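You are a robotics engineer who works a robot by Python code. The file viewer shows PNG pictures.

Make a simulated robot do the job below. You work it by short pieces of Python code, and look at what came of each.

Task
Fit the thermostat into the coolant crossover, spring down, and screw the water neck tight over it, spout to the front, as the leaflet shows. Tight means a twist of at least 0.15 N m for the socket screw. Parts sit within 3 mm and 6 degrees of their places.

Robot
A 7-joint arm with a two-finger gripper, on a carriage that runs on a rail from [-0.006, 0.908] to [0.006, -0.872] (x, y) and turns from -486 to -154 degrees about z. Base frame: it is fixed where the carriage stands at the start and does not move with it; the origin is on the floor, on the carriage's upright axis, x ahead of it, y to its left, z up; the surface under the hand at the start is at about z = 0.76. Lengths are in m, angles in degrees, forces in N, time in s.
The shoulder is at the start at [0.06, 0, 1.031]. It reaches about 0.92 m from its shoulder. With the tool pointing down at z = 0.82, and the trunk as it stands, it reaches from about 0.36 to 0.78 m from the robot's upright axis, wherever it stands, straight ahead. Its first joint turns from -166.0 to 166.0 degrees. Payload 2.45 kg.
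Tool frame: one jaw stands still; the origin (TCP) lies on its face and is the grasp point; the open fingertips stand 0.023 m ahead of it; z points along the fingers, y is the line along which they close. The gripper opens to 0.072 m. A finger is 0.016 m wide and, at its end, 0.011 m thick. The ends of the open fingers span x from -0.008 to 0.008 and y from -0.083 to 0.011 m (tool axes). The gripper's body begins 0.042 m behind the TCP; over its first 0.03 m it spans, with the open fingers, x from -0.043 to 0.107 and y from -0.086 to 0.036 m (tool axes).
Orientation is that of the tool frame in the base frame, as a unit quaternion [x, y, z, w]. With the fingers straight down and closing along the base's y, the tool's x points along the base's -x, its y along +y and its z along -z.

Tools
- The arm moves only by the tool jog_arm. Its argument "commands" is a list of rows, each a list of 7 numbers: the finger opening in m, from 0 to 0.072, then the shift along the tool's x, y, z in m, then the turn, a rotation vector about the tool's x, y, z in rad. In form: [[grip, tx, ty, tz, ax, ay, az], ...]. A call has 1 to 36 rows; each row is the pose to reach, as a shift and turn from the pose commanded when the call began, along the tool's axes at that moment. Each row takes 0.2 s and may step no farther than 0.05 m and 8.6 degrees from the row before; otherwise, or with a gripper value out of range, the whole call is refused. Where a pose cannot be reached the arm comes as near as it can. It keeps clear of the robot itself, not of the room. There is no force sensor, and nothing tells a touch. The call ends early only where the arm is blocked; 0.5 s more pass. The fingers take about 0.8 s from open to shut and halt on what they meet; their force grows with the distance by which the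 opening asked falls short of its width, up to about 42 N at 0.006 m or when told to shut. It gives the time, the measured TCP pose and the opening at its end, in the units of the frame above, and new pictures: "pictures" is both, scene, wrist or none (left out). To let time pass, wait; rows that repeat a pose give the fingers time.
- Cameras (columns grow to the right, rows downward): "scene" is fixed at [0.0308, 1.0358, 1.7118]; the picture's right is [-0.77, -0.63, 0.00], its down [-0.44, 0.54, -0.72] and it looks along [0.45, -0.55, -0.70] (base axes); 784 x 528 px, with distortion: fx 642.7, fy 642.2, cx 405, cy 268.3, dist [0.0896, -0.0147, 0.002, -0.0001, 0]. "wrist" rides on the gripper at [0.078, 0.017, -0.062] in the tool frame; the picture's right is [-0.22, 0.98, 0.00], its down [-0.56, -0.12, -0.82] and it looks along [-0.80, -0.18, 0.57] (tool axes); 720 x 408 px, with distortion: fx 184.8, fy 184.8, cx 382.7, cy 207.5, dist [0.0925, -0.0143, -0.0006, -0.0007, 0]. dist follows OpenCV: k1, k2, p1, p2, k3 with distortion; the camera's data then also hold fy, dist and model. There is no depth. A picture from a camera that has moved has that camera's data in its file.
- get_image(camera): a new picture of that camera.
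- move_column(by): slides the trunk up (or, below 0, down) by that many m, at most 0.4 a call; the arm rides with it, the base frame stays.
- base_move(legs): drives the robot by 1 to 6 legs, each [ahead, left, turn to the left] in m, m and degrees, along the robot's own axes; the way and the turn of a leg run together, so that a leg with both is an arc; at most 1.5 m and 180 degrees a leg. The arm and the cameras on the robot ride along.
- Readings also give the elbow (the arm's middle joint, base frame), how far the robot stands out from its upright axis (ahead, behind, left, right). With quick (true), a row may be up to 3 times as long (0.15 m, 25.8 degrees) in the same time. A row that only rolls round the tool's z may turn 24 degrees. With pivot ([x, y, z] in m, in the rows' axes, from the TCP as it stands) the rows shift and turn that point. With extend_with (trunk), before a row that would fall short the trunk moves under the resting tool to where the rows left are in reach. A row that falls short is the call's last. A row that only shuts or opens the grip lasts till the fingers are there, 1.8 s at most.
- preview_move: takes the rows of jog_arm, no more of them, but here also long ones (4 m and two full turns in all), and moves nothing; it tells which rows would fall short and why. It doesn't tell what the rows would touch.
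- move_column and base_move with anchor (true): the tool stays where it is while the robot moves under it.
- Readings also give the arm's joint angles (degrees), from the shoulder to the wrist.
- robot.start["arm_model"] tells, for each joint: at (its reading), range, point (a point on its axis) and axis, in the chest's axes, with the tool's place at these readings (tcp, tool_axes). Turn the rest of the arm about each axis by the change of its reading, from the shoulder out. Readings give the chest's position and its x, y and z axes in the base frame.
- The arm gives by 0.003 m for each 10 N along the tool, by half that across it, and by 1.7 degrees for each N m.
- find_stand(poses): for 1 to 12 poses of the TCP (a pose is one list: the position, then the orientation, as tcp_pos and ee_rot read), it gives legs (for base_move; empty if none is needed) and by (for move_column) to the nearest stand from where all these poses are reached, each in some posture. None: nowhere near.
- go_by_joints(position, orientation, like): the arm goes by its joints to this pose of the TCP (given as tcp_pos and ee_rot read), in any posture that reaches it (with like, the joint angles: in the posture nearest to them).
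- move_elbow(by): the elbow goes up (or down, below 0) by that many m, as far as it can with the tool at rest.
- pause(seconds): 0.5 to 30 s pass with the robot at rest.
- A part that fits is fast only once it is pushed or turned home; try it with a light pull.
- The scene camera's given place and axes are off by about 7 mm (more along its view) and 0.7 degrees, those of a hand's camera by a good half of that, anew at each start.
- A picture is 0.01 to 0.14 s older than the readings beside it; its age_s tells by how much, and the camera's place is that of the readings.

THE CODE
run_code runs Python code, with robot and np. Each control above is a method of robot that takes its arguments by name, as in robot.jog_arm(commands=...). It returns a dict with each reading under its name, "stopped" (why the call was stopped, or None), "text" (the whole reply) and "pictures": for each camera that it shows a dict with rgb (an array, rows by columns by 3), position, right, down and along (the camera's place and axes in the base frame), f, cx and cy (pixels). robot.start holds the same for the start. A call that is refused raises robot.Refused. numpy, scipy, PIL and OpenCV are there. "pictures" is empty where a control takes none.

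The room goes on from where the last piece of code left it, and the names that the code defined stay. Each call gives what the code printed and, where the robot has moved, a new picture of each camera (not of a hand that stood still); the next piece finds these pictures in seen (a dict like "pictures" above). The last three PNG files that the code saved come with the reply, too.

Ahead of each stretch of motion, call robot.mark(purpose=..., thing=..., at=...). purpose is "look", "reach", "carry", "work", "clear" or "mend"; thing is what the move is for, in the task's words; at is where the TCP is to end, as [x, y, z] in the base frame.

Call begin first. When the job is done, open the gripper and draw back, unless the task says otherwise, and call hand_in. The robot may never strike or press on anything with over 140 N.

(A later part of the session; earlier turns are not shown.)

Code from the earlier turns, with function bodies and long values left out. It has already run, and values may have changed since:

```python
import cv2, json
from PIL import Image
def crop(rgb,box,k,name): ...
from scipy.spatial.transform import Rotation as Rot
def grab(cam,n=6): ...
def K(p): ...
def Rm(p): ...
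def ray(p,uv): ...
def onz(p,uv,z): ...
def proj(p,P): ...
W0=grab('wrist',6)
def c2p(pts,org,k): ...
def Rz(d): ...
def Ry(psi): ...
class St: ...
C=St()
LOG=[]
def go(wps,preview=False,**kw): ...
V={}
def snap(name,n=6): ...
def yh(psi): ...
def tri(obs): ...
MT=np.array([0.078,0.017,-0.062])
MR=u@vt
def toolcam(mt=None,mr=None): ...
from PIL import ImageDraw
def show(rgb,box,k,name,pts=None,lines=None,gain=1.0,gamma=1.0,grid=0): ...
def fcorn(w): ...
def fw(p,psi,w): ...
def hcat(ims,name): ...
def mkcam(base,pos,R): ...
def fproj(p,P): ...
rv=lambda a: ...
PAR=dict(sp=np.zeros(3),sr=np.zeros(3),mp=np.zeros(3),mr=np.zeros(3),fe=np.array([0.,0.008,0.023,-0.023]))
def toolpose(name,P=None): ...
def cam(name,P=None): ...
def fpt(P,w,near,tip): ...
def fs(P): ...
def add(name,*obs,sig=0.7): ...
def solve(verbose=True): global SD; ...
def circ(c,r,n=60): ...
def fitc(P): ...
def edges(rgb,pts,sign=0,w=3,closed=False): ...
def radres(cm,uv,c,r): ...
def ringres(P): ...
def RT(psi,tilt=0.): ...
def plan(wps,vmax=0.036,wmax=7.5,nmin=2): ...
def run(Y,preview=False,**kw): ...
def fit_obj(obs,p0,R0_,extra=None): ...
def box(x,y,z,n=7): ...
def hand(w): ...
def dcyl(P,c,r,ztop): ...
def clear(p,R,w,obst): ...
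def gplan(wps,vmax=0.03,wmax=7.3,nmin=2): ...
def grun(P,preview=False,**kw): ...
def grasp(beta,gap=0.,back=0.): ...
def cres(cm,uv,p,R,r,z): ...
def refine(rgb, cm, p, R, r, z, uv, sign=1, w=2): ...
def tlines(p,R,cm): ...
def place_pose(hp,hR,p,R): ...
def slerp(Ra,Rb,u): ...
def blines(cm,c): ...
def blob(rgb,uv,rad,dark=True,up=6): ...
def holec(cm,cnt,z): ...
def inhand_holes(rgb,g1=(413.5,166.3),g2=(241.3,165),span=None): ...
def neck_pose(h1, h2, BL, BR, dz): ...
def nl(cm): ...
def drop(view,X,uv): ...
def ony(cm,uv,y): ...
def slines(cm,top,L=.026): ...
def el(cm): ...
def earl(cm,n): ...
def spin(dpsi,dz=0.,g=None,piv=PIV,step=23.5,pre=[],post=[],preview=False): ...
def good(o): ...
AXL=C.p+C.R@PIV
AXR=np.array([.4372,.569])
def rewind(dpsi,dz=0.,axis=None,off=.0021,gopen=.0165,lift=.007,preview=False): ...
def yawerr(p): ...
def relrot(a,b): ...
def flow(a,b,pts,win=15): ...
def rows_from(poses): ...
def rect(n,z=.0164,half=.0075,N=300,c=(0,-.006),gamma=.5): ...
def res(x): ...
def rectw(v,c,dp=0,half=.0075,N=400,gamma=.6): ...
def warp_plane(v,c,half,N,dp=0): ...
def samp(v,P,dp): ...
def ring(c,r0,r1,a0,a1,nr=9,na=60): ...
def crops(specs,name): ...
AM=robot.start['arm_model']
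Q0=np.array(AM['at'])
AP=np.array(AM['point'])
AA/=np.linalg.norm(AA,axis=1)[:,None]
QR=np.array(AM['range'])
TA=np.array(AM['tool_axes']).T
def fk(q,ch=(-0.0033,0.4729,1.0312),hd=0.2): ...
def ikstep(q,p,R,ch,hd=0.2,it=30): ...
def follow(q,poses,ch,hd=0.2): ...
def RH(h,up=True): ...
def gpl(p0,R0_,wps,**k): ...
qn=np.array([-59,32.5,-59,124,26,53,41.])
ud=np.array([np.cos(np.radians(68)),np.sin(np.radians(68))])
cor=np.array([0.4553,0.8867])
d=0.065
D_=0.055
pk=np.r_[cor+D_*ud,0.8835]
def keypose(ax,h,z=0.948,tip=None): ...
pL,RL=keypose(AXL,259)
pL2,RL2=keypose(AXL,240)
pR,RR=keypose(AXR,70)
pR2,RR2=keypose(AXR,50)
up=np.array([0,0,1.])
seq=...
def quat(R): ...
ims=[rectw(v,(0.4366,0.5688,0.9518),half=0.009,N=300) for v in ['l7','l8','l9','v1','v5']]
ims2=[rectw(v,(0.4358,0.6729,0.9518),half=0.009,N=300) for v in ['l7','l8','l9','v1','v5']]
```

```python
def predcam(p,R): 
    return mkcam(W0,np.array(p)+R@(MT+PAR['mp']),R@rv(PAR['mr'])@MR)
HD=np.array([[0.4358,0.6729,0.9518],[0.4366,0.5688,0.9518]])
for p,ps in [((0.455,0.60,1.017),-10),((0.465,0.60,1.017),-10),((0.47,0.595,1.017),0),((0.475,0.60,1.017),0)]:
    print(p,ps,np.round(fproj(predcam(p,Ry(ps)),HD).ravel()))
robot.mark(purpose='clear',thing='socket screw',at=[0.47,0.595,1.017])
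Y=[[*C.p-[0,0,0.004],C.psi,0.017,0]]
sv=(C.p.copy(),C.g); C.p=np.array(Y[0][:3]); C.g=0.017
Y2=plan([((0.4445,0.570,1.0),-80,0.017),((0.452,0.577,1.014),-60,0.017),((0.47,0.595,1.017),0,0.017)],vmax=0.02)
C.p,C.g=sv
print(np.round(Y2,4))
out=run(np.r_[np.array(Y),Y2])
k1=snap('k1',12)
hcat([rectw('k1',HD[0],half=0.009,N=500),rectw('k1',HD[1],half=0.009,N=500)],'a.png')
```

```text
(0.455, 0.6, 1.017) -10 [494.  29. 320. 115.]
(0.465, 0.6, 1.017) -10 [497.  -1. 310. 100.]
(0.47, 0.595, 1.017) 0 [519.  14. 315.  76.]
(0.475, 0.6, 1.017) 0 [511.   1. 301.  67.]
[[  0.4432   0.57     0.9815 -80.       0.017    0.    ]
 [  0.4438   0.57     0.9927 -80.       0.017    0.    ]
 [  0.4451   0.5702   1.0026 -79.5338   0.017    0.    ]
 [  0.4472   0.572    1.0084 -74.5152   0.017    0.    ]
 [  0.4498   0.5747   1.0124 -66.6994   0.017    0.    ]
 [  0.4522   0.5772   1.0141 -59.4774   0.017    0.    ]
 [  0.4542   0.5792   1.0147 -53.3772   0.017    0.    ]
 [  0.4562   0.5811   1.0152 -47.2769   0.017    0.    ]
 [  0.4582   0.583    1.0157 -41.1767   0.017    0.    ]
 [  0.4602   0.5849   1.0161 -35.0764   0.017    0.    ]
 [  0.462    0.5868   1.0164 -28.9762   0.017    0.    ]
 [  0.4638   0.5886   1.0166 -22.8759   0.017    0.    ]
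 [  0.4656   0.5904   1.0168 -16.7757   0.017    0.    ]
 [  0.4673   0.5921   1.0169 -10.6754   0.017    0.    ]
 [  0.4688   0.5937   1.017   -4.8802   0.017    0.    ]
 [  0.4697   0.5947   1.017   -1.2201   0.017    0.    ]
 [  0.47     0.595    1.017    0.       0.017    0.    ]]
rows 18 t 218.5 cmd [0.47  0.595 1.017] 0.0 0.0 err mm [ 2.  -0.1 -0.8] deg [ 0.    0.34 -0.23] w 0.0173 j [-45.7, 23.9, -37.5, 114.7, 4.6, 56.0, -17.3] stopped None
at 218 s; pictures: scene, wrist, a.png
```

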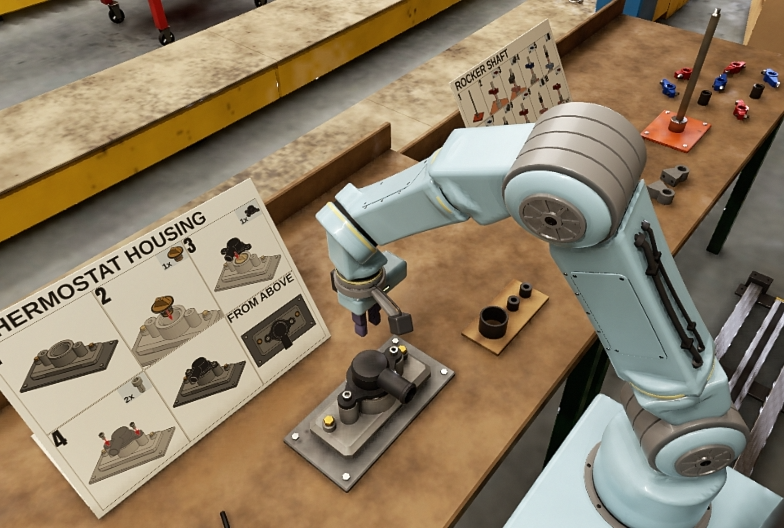

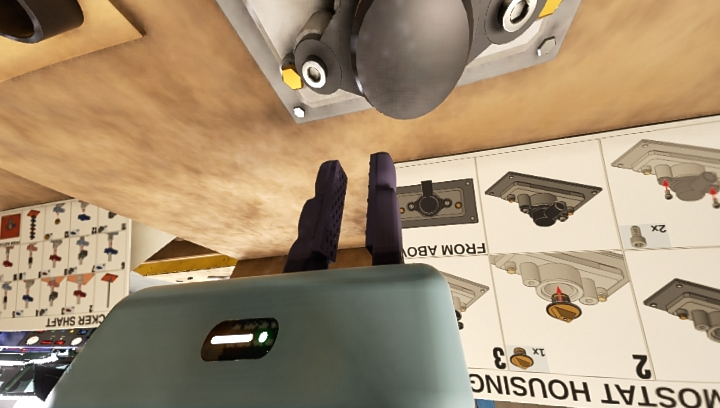

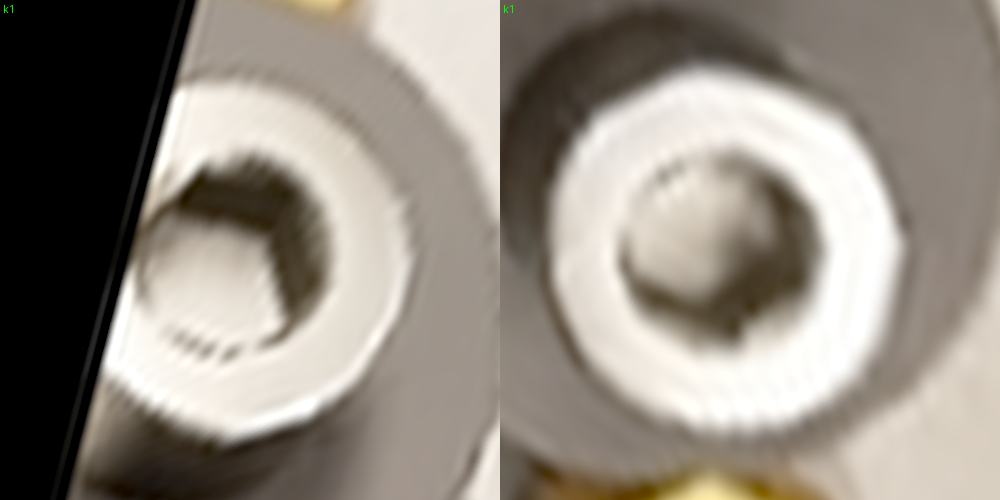

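```python
E=np.array([l[2]-l[0] for l in LOG[-25:]])*1e3; print('mean err',np.round(np.median(E,0),2),np.round(E.std(0),2))
print(out['robot x, y, heading'],out['chest position'],out['chest axes'],out['tcp_pos'])
o0=out
robot.mark(purpose='reach',thing='hex key',at=[float(x) for x in pk])
ob=robot.base_move(legs=[[0,0.19,0]])
print(ob['text'])
```

```text
mean err [-0.62  0.21 -0.3 ] [0.85 0.54 2.2 ]
[-0.0036, 0.4717, 0.2] [-0.0032, 0.4736, 1.0319] [[1.0, 0.0031, 0.0], [-0.0031, 1.0, 0.0], [0.0, 0.0, 1.0]] [0.472, 0.5949, 1.0162]
time_s: 220.3
tcp_pos: [0.4685, 0.7851, 1.0162]
ee_rot: [-0.001, 1.0, 0.0, 0.001]
width: 0.0173
joint angles: [-45.8, 23.8, -37.5, 114.9, 4.7, 55.5, -17.3]
elbow: [0.2054, 0.7846, 1.3901]
trunk travel left (down, up): [-0.514, 0.076]
robot x, y, heading: [-0.0046, 0.6595, 0.2]
stands out: [0.529, 0.228, 0.457, 1.743]
chest position: [-0.006, 0.6612, 1.0301]
chest axes: [[1.0, 0.0046, -0.0001], [-0.0046, 1.0, 0.0001], [0.0001, -0.0001, 1.0]]
at 220 s; pictures: scene, wrist
```

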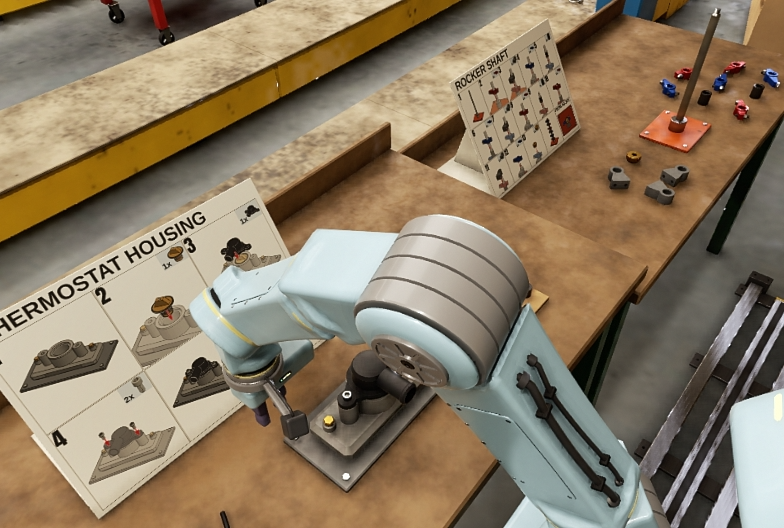

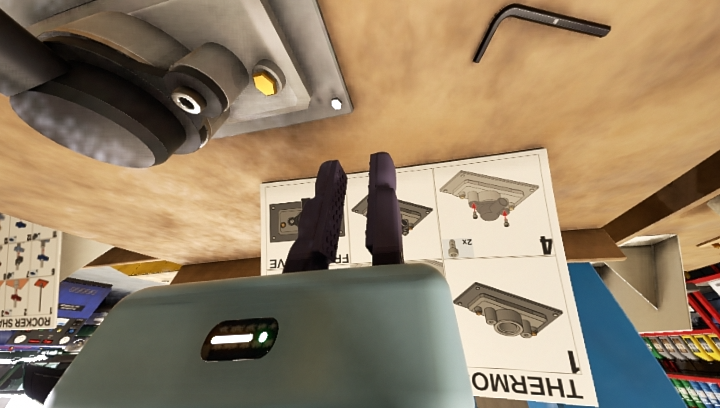

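```python
C.p=C.p+np.array([-0.0015,0.188,0]); CH=(-0.005,0.661,1.0312)
k2=snap('k2',12)
print(np.round(fproj(cam('k2'),HD).ravel(),1))
def rectp(v,c,hx,hy,res,gamma=.7,ang=0,lines=None):
    cm=cam(v) if isinstance(v,str) else v[0]; rgb=V[v]['rgb'] if isinstance(v,str) else v[1]
    gx=np.arange(-hx,hx,res)+res/2; gy=np.arange(-hy,hy,res)+res/2; X,Yy=np.meshgrid(gx,gy)
    P=np.c_[X.ravel(),-Yy.ravel(),np.zeros(X.size)]@Rz(ang).T+np.array(c)
    uv=fproj(cm,P).astype(np.float32).reshape(*X.shape,2)
    im=cv2.remap(rgb,uv[...,0],uv[...,1],cv2.INTER_CUBIC); im=Image.fromarray((255*(im/255.)**gamma).astype(np.uint8))
    if lines is not None:
        d=ImageDraw.Draw(im)
        for L in lines:
            q=(np.array(L)-np.array(c))@Rz(ang); d.line([((a+hx)/res-.5,(hy-b)/res-.5) for a,b,_ in q],fill=(0,255,255))
    return im
rectp('k2',(0.478,0.925,0.866),0.06,0.03,0.0001,ang=68).save('a.png')
hcat([rectw('k2',HD[0],half=0.009,N=500),rectw('k1',HD[0],half=0.009,N=500)],'b.png')
show(k2['rgb'],(460,0,620,75),8,'c.png',gamma=.6)
```

```text
[189.3 103.4  56.5 130.9]
at 220 s; pictures: a.png, b.png, c.png
```

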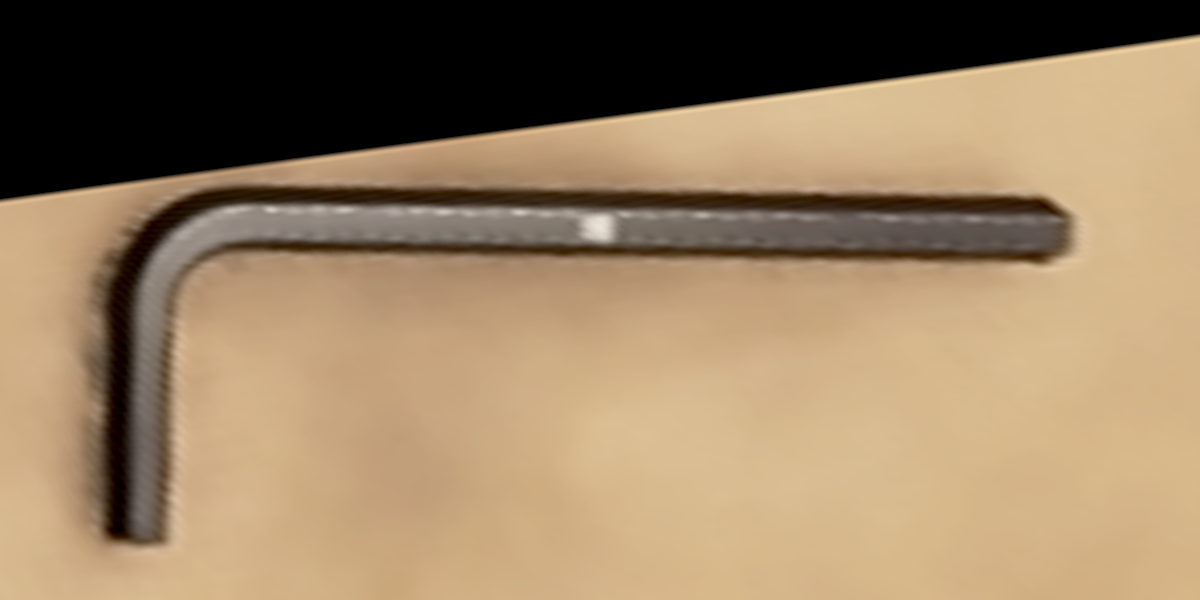

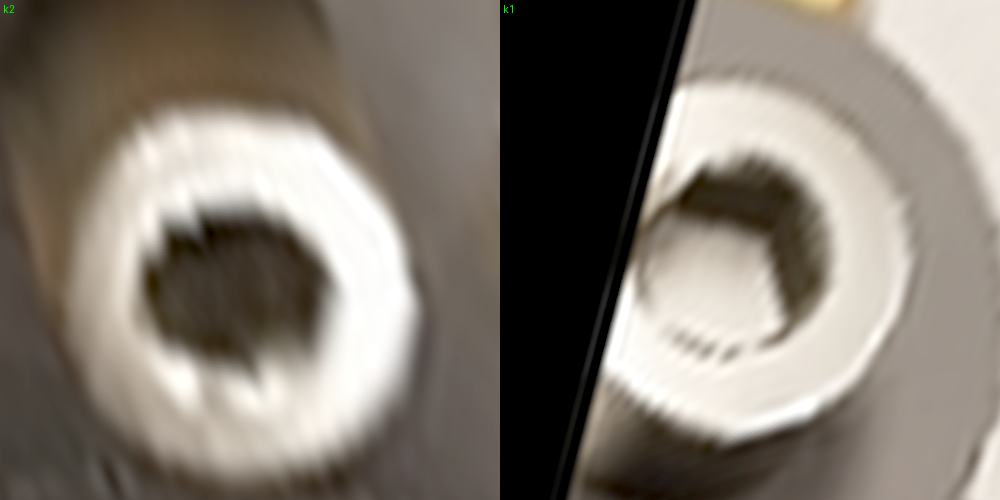

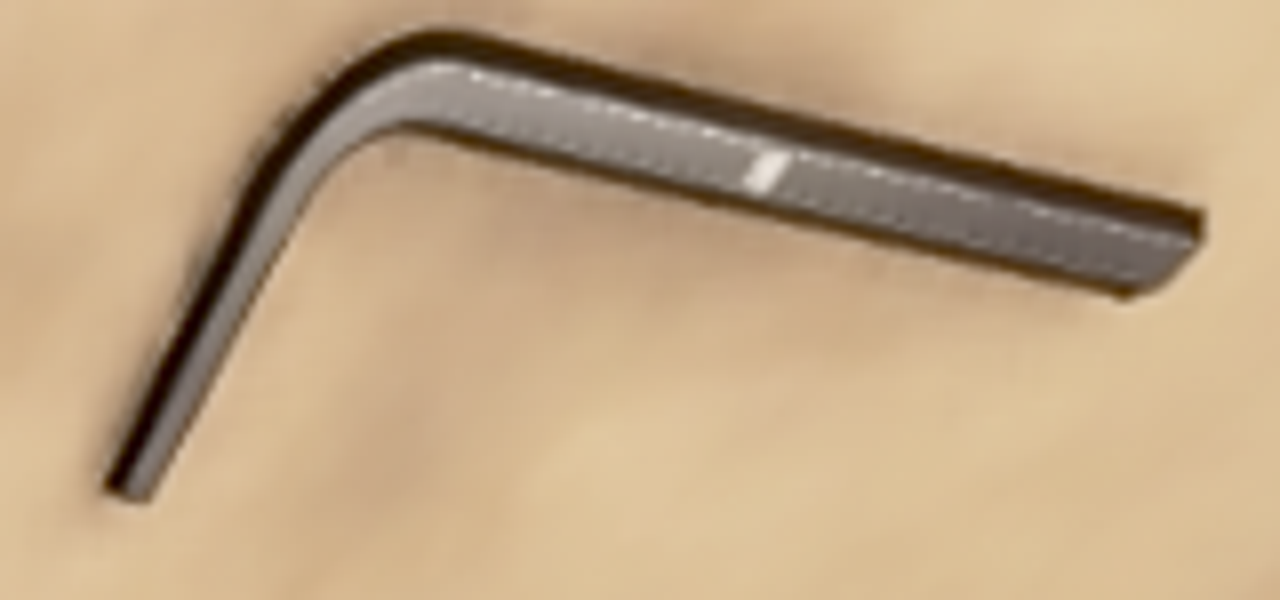

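```python
KH=67.25; cor=np.array([0.4545,0.8872]); ud=np.array([np.cos(np.radians(KH)),np.sin(np.radians(KH))]); nd=np.array([-ud[1],ud[0]])
D_=0.052
gk=cor+D_*ud+nd*0.0065
robot.mark(purpose='reach',thing='hex key',at=[float(gk[0]),float(gk[1]),0.8835])
out=go([((0.469,0.88,0.985),40,0.017),((*gk,0.925),KH,0.017),((*gk,0.897),KH,0.017)])
k3=snap('k3',12)
rectp('k3',(*(cor+0.045*ud-0.012*nd),0.866),0.06,0.03,0.0001,ang=KH).save('a.png')
show(k3['rgb'],(240,0,440,220),4,'b.png',gamma=.7)
```

```text
rows 14 t 223.6 cmd [0.4686 0.9377 0.897 ] 67.25 0.0 err mm [ 0.1  1.3 -0.2] deg [-0.03  0.25  0.07] w 0.0173 j [-42.2, 39.2, -12.0, 106.8, 2.7, 41.2, -55.9] stopped None
at 224 s; pictures: scene, wrist, a.png, b.png
```

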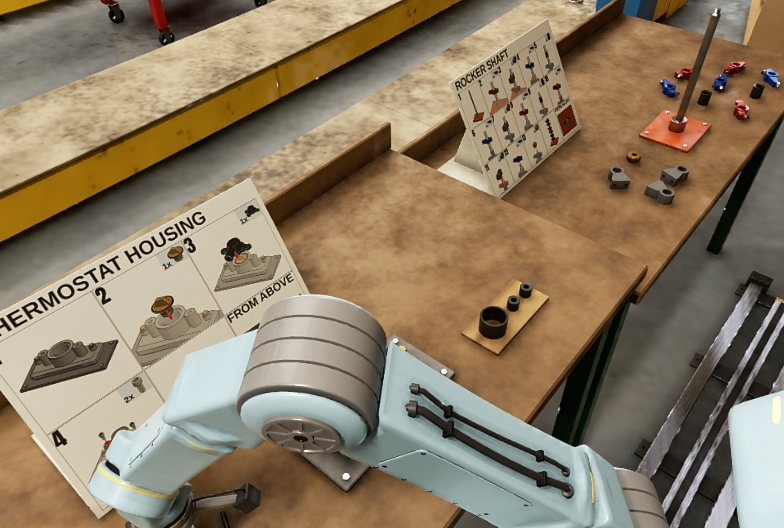

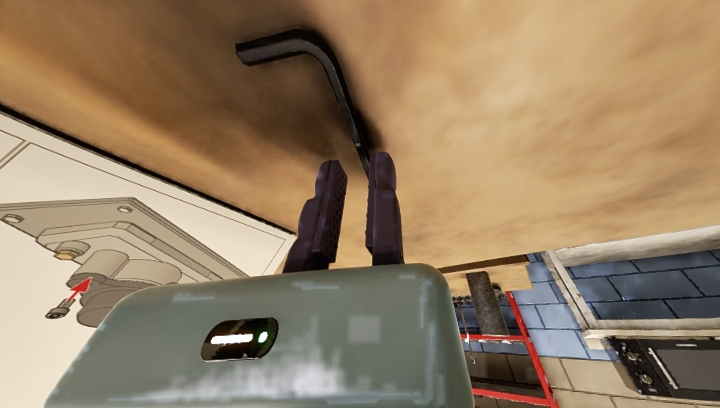

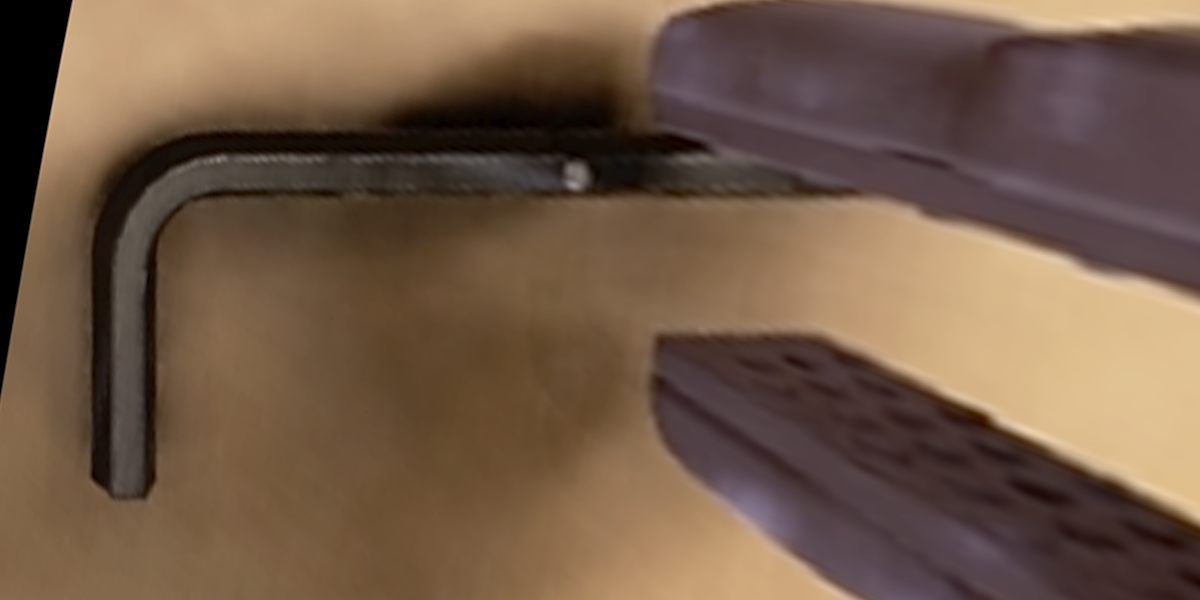

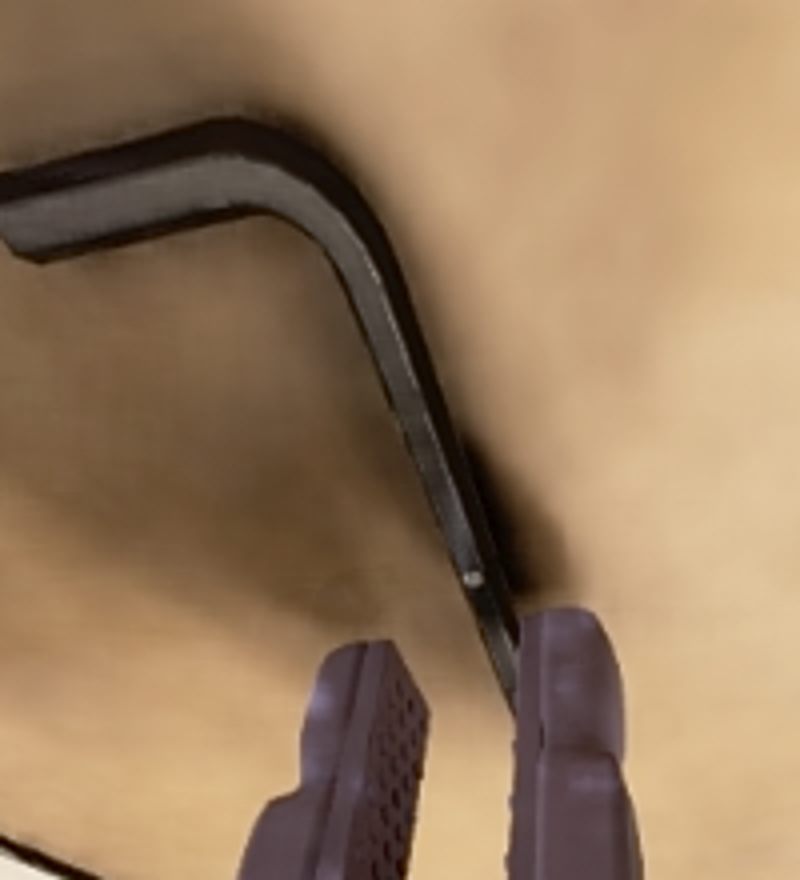

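```python
g2=C.p[:2]-nd*0.0009-ud*0.0015
Y=plan([((*g2,0.8830),KH,0.017)],vmax=0.006)
Y=np.r_[Y,[[*g2,0.8830,KH,0.017,0]],[[*g2,0.8830,KH,0.0,0]]]
out=run(Y)
KEYP=(C.p.copy(),C.R.copy())
k4=snap('k4',12)
rectp('k4',(*(cor+0.045*ud-0.012*nd),0.866),0.06,0.03,0.0001,ang=KH).save('a.png')
show(k4['rgb'],(220,20,420,220),5,'b.png',gamma=.6)
```

```text
rows 6 t 225.3 cmd [0.4689 0.9359 0.883 ] 67.25 0.0 err mm [-1.7  1.4  1.6] deg [-0.06  0.1   0.07] w 0.0073 j [-41.8, 40.4, -11.5, 107.6, 3.6, 38.7, -55.6] stopped None
at 225 s; pictures: scene, wrist, a.png, b.png
```

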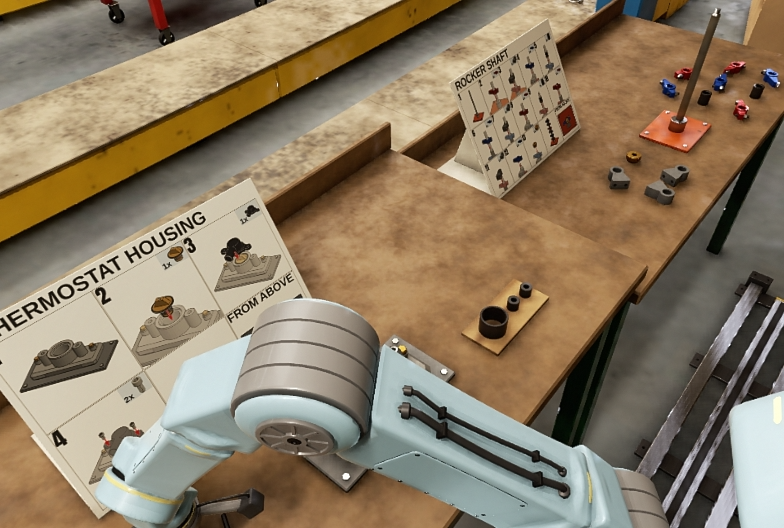

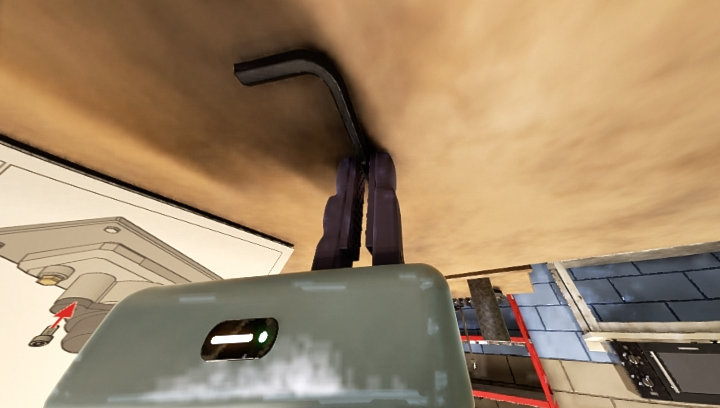

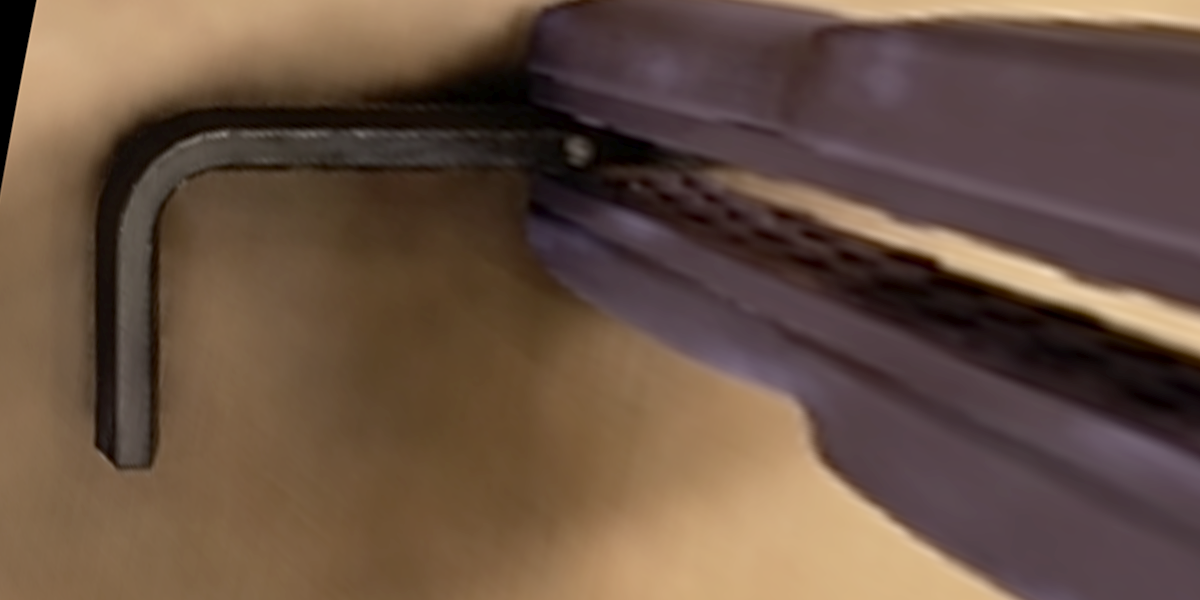

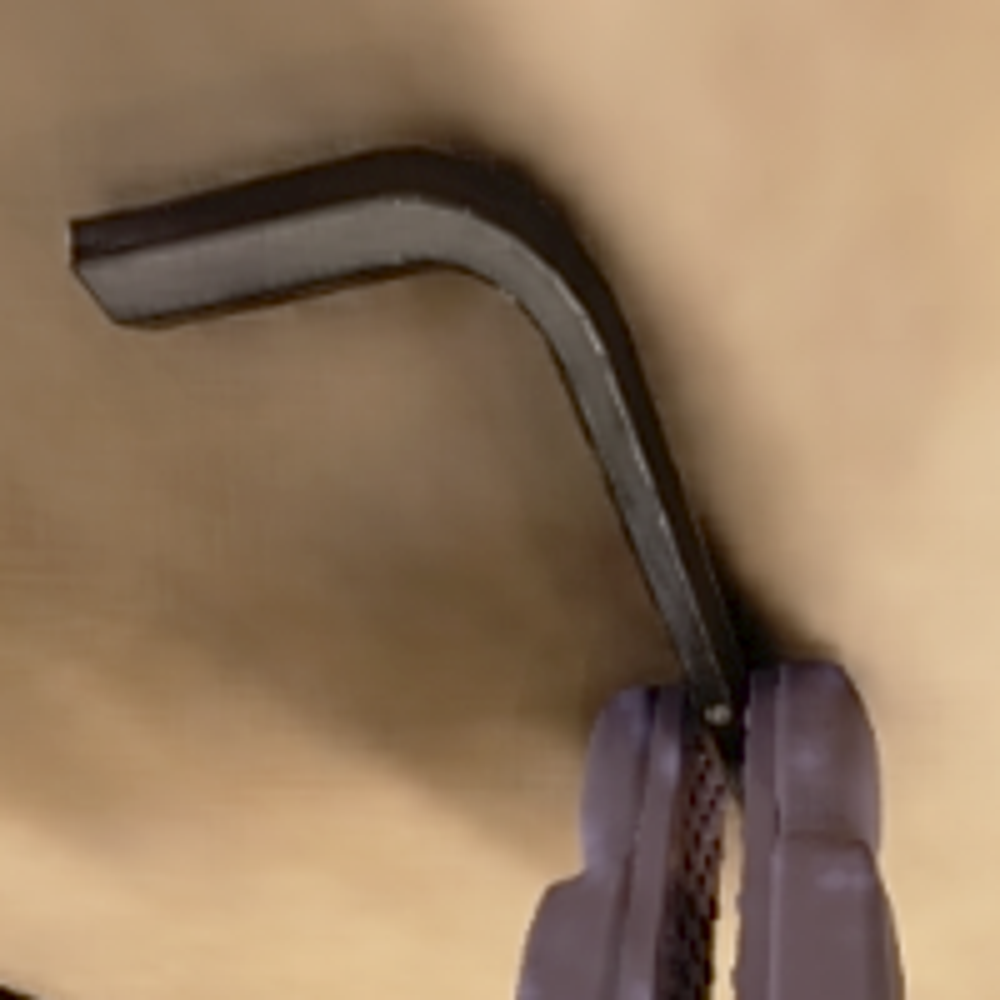

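```python
AF=0.006; RC=AF/np.sqrt(3); SA=0.032; LA=0.092
hexv=np.array([[RC*np.cos(np.radians(a)),RC*np.sin(np.radians(a))] for a in range(0,360,60)])  # (in-plane outward, z)
def keylines(kp,sa=SA):
    """kp: corner xyz in tool + rotvec deg"""
    R=Rot.from_rotvec(kp[3:6],degrees=True).as_matrix(); L=[]
    for a,z in hexv:
        L.append(np.array([[a,-t,z] for t in np.linspace(0.011,sa,8)])@R.T+kp[:3])
    for a,z in hexv:
        L.append(np.array([[-t,a,z] for t in np.linspace(0.011,0.044,8)])@R.T+kp[:3])
    L.append(np.array([[a,-sa,z] for a,z in np.r_[hexv,hexv[:1]]])@R.T+kp[:3])
    return L
def ktip(kp,sa=SA): return Rot.from_rotvec(kp[3:6],degrees=True).as_matrix()@np.array([0,-sa,0])+kp[:3]
KP=np.array([0.0517,-0.0028,0.0205,0,0,0.])
cT=cam('T')
show(k4['rgb'],(220,35,390,175),7,'a.png',gamma=.6,lines=[fproj(cT,l) for i,l in enumerate(keylines(KP)) if i%6 in(0,3,4,5) or i==12])
HL_=256; pL,RL=keypose((0.4358,0.6729),HL_,z=0.9518+0.022,tip=ktip(KP))
P=gplan([(C.p+[0,-0.002,0.045],C.R,0),(np.array([0.43,0.80,1.03]),Rot.from_rotvec(0.7*Rot.from_matrix(RL@C.R.T).as_rotvec()).as_matrix()@C.R,0),(pL,RL,0)],vmax=0.025)
Qs,E=follow(np.array(out['joint angles']),P,CH)
H_=hand(0.007)
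for (g,p,R),q in zip(P,Qs):
    f=fk(q,CH)
    print(np.round(p,3),'tip',np.round(p+R@ktip(KP),3),{n:round((p+X@R.T)[:,2].min(),3) for n,X in H_.items()},np.round(q))
grun(P,preview=True)
```

```text
[0.469 0.936 0.888] tip [0.481 0.875 0.867] {'fix': np.float64(0.865), 'mov': np.float64(0.865), 'body': np.float64(0.93), 'ring': np.float64(0.953), 'cam': np.float64(0.93)} [-42.  40. -12. 107.   3.  39. -56.]
[0.469 0.936 0.902] tip [0.481 0.874 0.882] {'fix': np.float64(0.879), 'mov': np.float64(0.879), 'body': np.float64(0.944), 'ring': np.float64(0.967), 'cam': np.float64(0.944)} [-42.  39. -12. 107.   2.  41. -56.]
[0.469 0.934 0.922] tip [0.481 0.873 0.902] {'fix': np.float64(0.899), 'mov': np.float64(0.899), 'body': np.float64(0.964), 'ring': np.float64(0.987), 'cam': np.float64(0.964)} [-43.  36. -13. 107.   1.  44. -56.]
[0.469 0.933 0.935] tip [0.481 0.872 0.915] {'fix': np.float64(0.912), 'mov': np.float64(0.912), 'body': np.float64(0.977), 'ring': np.float64(1.0), 'cam': np.float64(0.978)} [-43.  35. -13. 106.  -0.  47. -57.]
[0.468 0.929 0.947] tip [0.481 0.868 0.927] {'fix': np.float64(0.924), 'mov': np.float64(0.923), 'body': np.float64(0.987), 'ring': np.float64(1.01), 'cam': np.float64(0.99)} [-42.  34. -13. 105.  -2.  50. -59.]
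[0.467 0.924 0.958] tip [0.481 0.863 0.939] {'fix': np.float64(0.935), 'mov': np.float64(0.934), 'body': np.float64(0.994), 'ring': np.float64(1.018), 'cam': np.float64(1.003)} [-42.  34. -13. 104.  -5.  56. -62.]
[0.465 0.918 0.969] tip [0.481 0.857 0.95 ] {'fix': np.float64(0.945), 'mov': np.float64(0.944), 'body': np.float64(1.0), 'ring': np.float64(1.025), 'cam': np.float64(1.016)} [-41.  33. -12. 102.  -8.  62. -66.]
[0.463 0.91  0.979] tip [0.482 0.85  0.961] {'fix': np.float64(0.955), 'mov': np.float64(0.952), 'body': np.float64(1.003), 'ring': np.float64(1.029), 'cam': np.float64(1.029)} [-39.  34. -12. 100. -12.  70. -71.]
[0.461 0.901 0.988] tip [0.482 0.841 0.971] {'fix': np.float64(0.964), 'mov': np.float64(0.961), 'body': np.float64(1.004), 'ring': np.float64(1.031), 'cam': np.float64(1.04)} [-38.  34. -11.  98. -17.  78. -77.]
[0.458 0.891 0.997] tip [0.482 0.833 0.98 ] {'fix': np.float64(0.973), 'mov': np.float64(0.968), 'body': np.float64(1.003), 'ring': np.float64(1.032), 'cam': np.float64(1.05)} [-37.  35. -10.  95. -22.  87. -84.]
[0.455 0.881 1.004] tip [0.482 0.823 0.989] {'fix': np.float64(0.982), 'mov': np.float64(0.975), 'body': np.float64(1.001), 'ring': np.float64(1.031), 'cam': np.float64(1.059)} [-36.  36. -10.  93. -28.  95. -91.]
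[0.452 0.869 1.011] tip [0.482 0.813 0.995] {'fix': np.float64(0.99), 'mov': np.float64(0.981), 'body': np.float64(0.997), 'ring': np.float64(1.028), 'cam': np.float64(1.065)} [-36.  37.  -9.  92. -35. 103. -99.]
[0.448 0.857 1.017] tip [0.482 0.804 1.001] {'fix': np.float64(0.997), 'mov': np.float64(0.987), 'body': np.float64(0.992), 'ring': np.float64(1.024), 'cam': np.float64(1.07)} [ -35.   38.   -8.   91.  -42.  111. -108.]
[0.444 0.845 1.022] tip [0.481 0.793 1.005] {'fix': np.float64(1.003), 'mov': np.float64(0.992), 'body': np.float64(0.986), 'ring': np.float64(1.02), 'cam': np.float64(1.072)} [ -35.   39.   -8.   91.  -49.  118. -116.]
[0.441 0.833 1.026] tip [0.48  0.783 1.007] {'fix': np.float64(1.009), 'mov': np.float64(0.996), 'body': np.float64(0.98), 'ring': np.float64(1.016), 'cam': np.float64(1.072)} [ -35.   40.   -8.   92.  -56.  123. -124.]
[0.437 0.82  1.028] tip [0.478 0.773 1.008] {'fix': np.float64(1.014), 'mov': np.float64(1.0), 'body': np.float64(0.974), 'ring': np.float64(1.011), 'cam': np.float64(1.071)} [ -36.   41.   -8.   93.  -62.  128. -132.]
[0.433 0.808 1.03 ] tip [0.475 0.763 1.008] {'fix': np.float64(1.017), 'mov': np.float64(1.002), 'body': np.float64(0.968), 'ring': np.float64(1.006), 'cam': np.float64(1.067)} [ -36.   41.   -9.   95.  -67.  130. -138.]
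[0.428 0.796 1.03 ] tip [0.472 0.753 1.007] {'fix': np.float64(1.019), 'mov': np.float64(1.003), 'body': np.float64(0.962), 'ring': np.float64(1.001), 'cam': np.float64(1.063)} [ -37.   41.   -9.   97.  -72.  131. -143.]
[0.423 0.782 1.029] tip [0.468 0.741 1.004] {'fix': np.float64(1.02), 'mov': np.float64(1.003), 'body': np.float64(0.956), 'ring': np.float64(0.995), 'cam': np.float64(1.057)} [ -37.   42.  -10.  100.  -75.  131. -146.]
[0.418 0.767 1.027] tip [0.463 0.728 1.   ] {'fix': np.float64(1.02), 'mov': np.float64(1.002), 'body': np.float64(0.949), 'ring': np.float64(0.989), 'cam': np.float64(1.049)} [ -38.   42.  -10.  104.  -78.  130. -148.]
[0.411 0.752 1.023] tip [0.457 0.715 0.994] {'fix': np.float64(1.018), 'mov': np.float64(0.997), 'body': np.float64(0.943), 'ring': np.float64(0.983), 'cam': np.float64(1.04)} [ -38.   42.  -10.  107.  -81.  128. -150.]
[0.404 0.735 1.019] tip [0.449 0.7   0.988] {'fix': np.float64(1.016), 'mov': np.float64(0.991), 'body': np.float64(0.935), 'ring': np.float64(0.976), 'cam': np.float64(1.03)} [ -38.   42.  -10.  112.  -83.  126. -150.]
[0.397 0.719 1.014] tip [0.442 0.685 0.981] {'fix': np.float64(1.012), 'mov': np.float64(0.985), 'body': np.float64(0.929), 'ring': np.float64(0.969), 'cam': np.float64(1.019)} [ -38.   42.  -10.  116.  -85.  123. -150.]
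[0.392 0.709 1.01 ] tip [0.437 0.676 0.976] {'fix': np.float64(1.01), 'mov': np.float64(0.981), 'body': np.float64(0.924), 'ring': np.float64(0.965), 'cam': np.float64(1.011)} [ -37.   43.  -10.  119.  -87.  122. -149.]
[0.391 0.705 1.009] tip [0.436 0.673 0.974] {'fix': np.float64(1.009), 'mov': np.float64(0.98), 'body': np.float64(0.923), 'ring': np.float64(0.964), 'cam': np.float64(1.009)} [ -37.   43.  -10.  120.  -87.  121. -149.]
every row is in reach
at 225 s; pictures: scene, wrist, a.png
```

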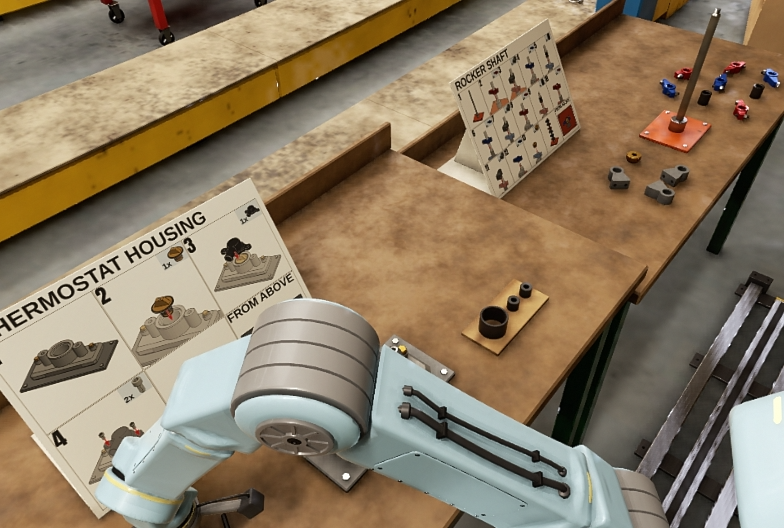

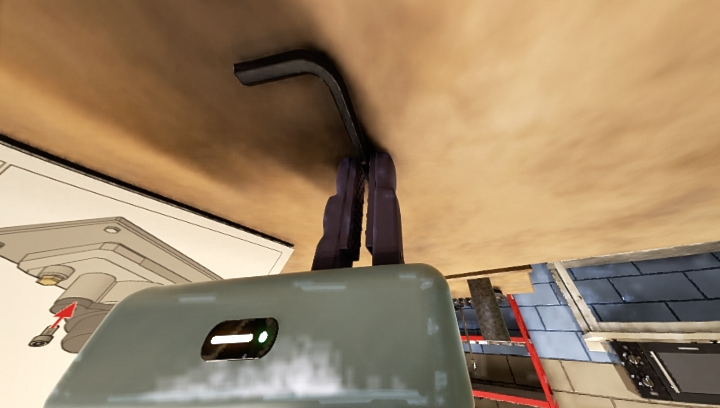

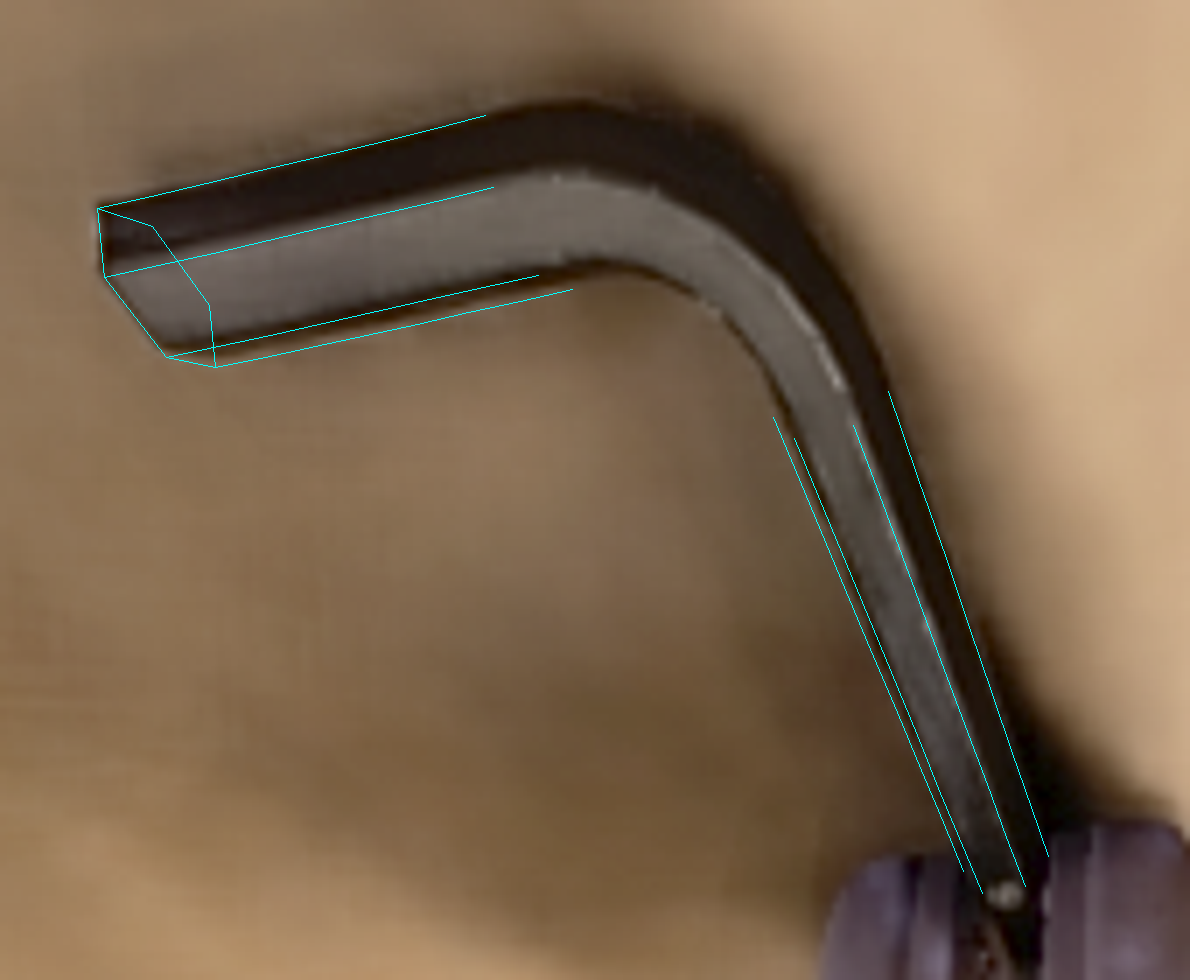

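```python
robot.mark(purpose='carry',thing='hex key',at=[float(x) for x in pL])
out=grun(P)
k5=snap('k5',12)
cm=cam('k5')
ring_=lambda c,r,n=37:np.c_[c[0]+r*np.cos(np.linspace(0,2*np.pi,n)),c[1]+r*np.sin(np.linspace(0,2*np.pi,n)),np.full(n,c[2])]
show(k5['rgb'],(130,30,390,180),5,'a.png',gamma=.6,lines=[fproj(cT,l) for i,l in enumerate(keylines(KP)) if i%6 in(0,3,4,5) or i==12]+[fproj(cm,ring_(HD[0],0.0065))])
show(k5['rgb'],(130,30,390,180),5,'b.png',gamma=.6)
```

```text
rows 25 t 230.6 cmd [0.3906 0.7053 1.0086] -257.12 err mm [-2.   2.6  0. ] deg [-0.24  0.03  0.02] w 0.0073 j [-38.4, 43.1, -10.6, 119.5, -86.7, 120.9, -149.2] stopped None
at 231 s; pictures: scene, wrist, a.png, b.png
```

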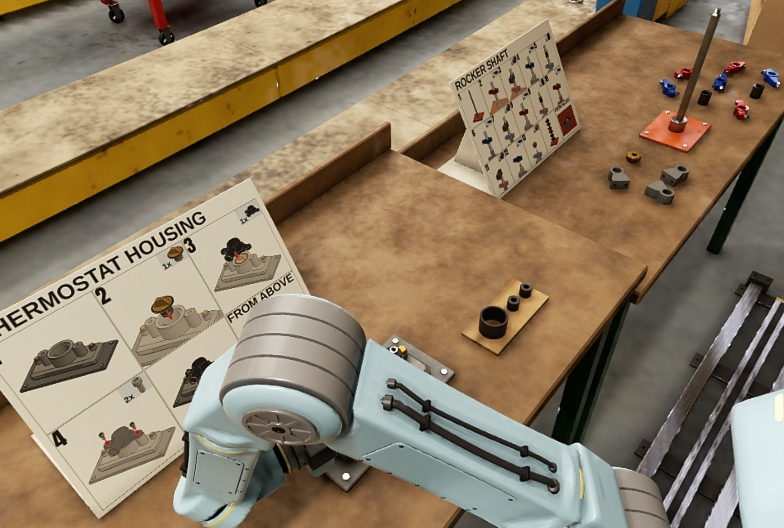

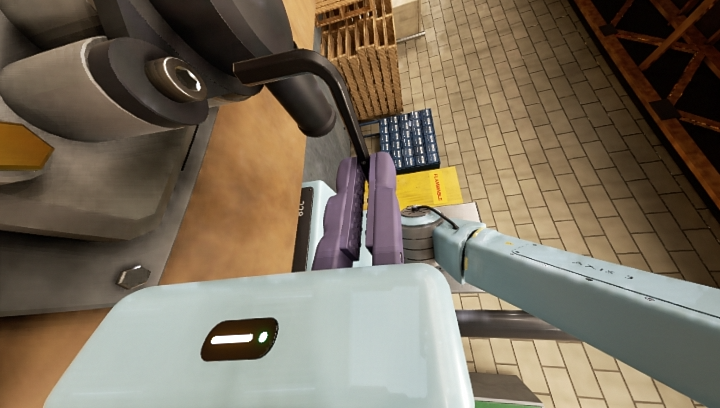

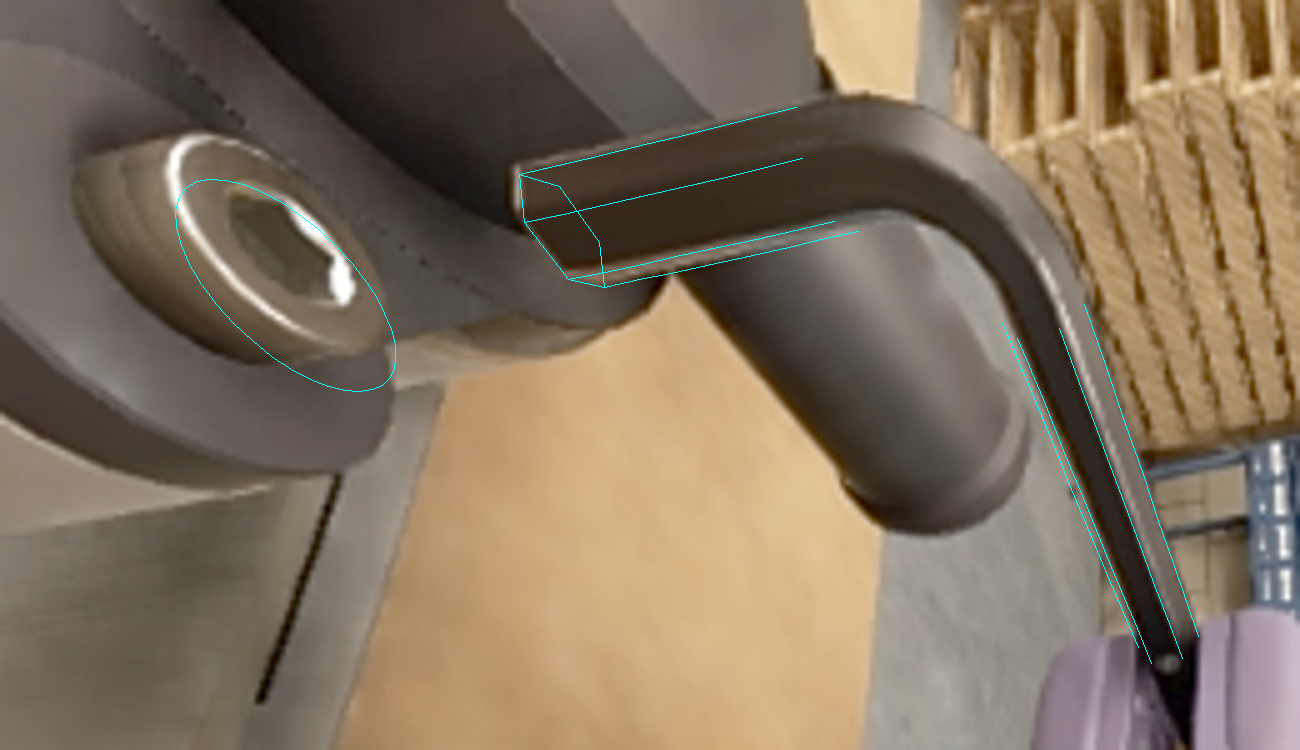

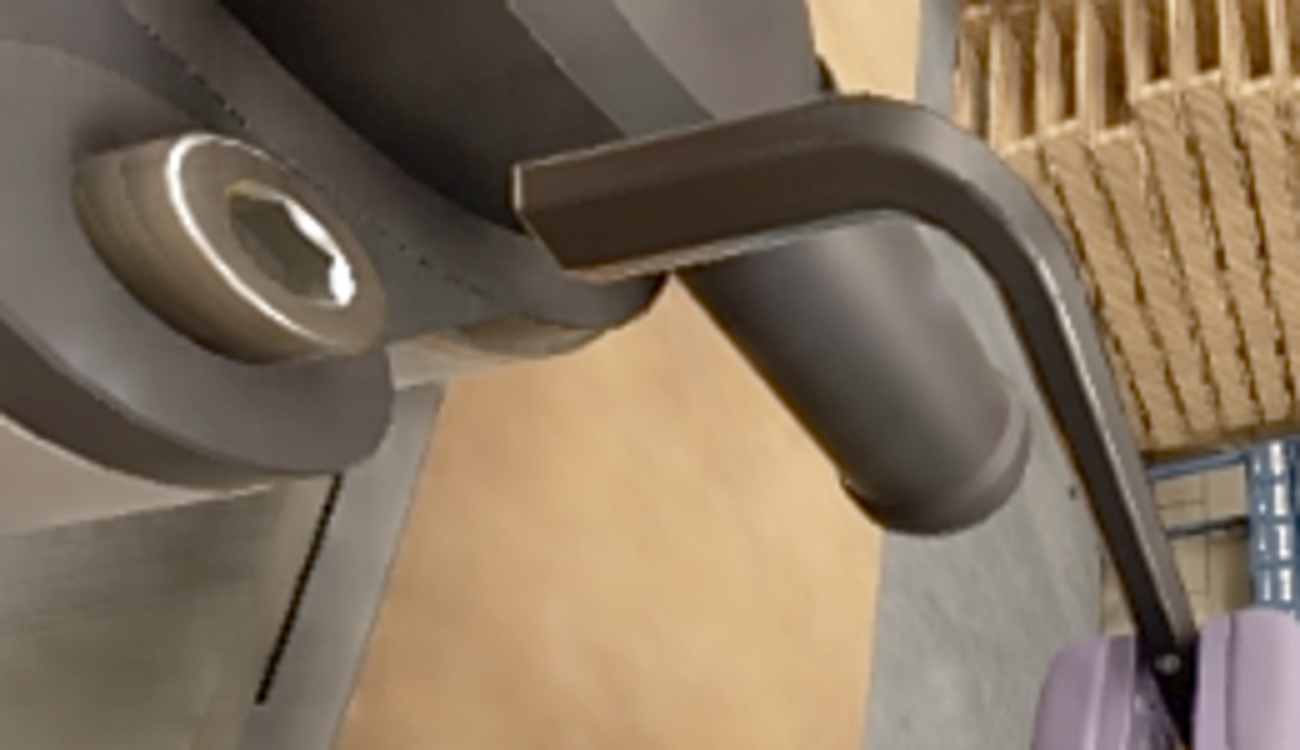

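```python
# key fit from picked edge points (crop origin (130,30), scale 5)
def keyres(kp,E,sa=SA):
    L=keylines(kp,sa); r=[]
    for idx,pts in E:
        if idx<12:
            uv=fproj(cT,np.linspace(L[idx][0],L[idx][-1],60))
            for q in pts:
                i=np.clip(np.argmin(np.linalg.norm(uv-q,axis=1)),1,58); t=uv[i+1]-uv[i-1]; t/=np.linalg.norm(t); r.append((q-uv[i])@np.array([-t[1],t[0]]))
        else:
            r+=list(fproj(cT,L[12][idx-12])[0]-pts[0])
    return np.array(r)
hcat([rectp('k5',(0.438,0.671,0.9518),0.01,0.01,0.00003,gamma=.6)],'a.png')
hcat([show(k4['rgb'],(226,52,276,92),14,None,gamma=.5),show(k5['rgb'],(226,52,276,92),14,None,gamma=.5)],'b.png')
print(toolpose('k5'))
```

```text
(array([0.3906, 0.7053, 1.0086]), array([[ 0.9697,  0.0005, -0.2442],
       [-0.2442,  0.0041, -0.9697],
       [ 0.0005,  1.    ,  0.0041]]))
at 231 s; pictures: a.png, b.png
```

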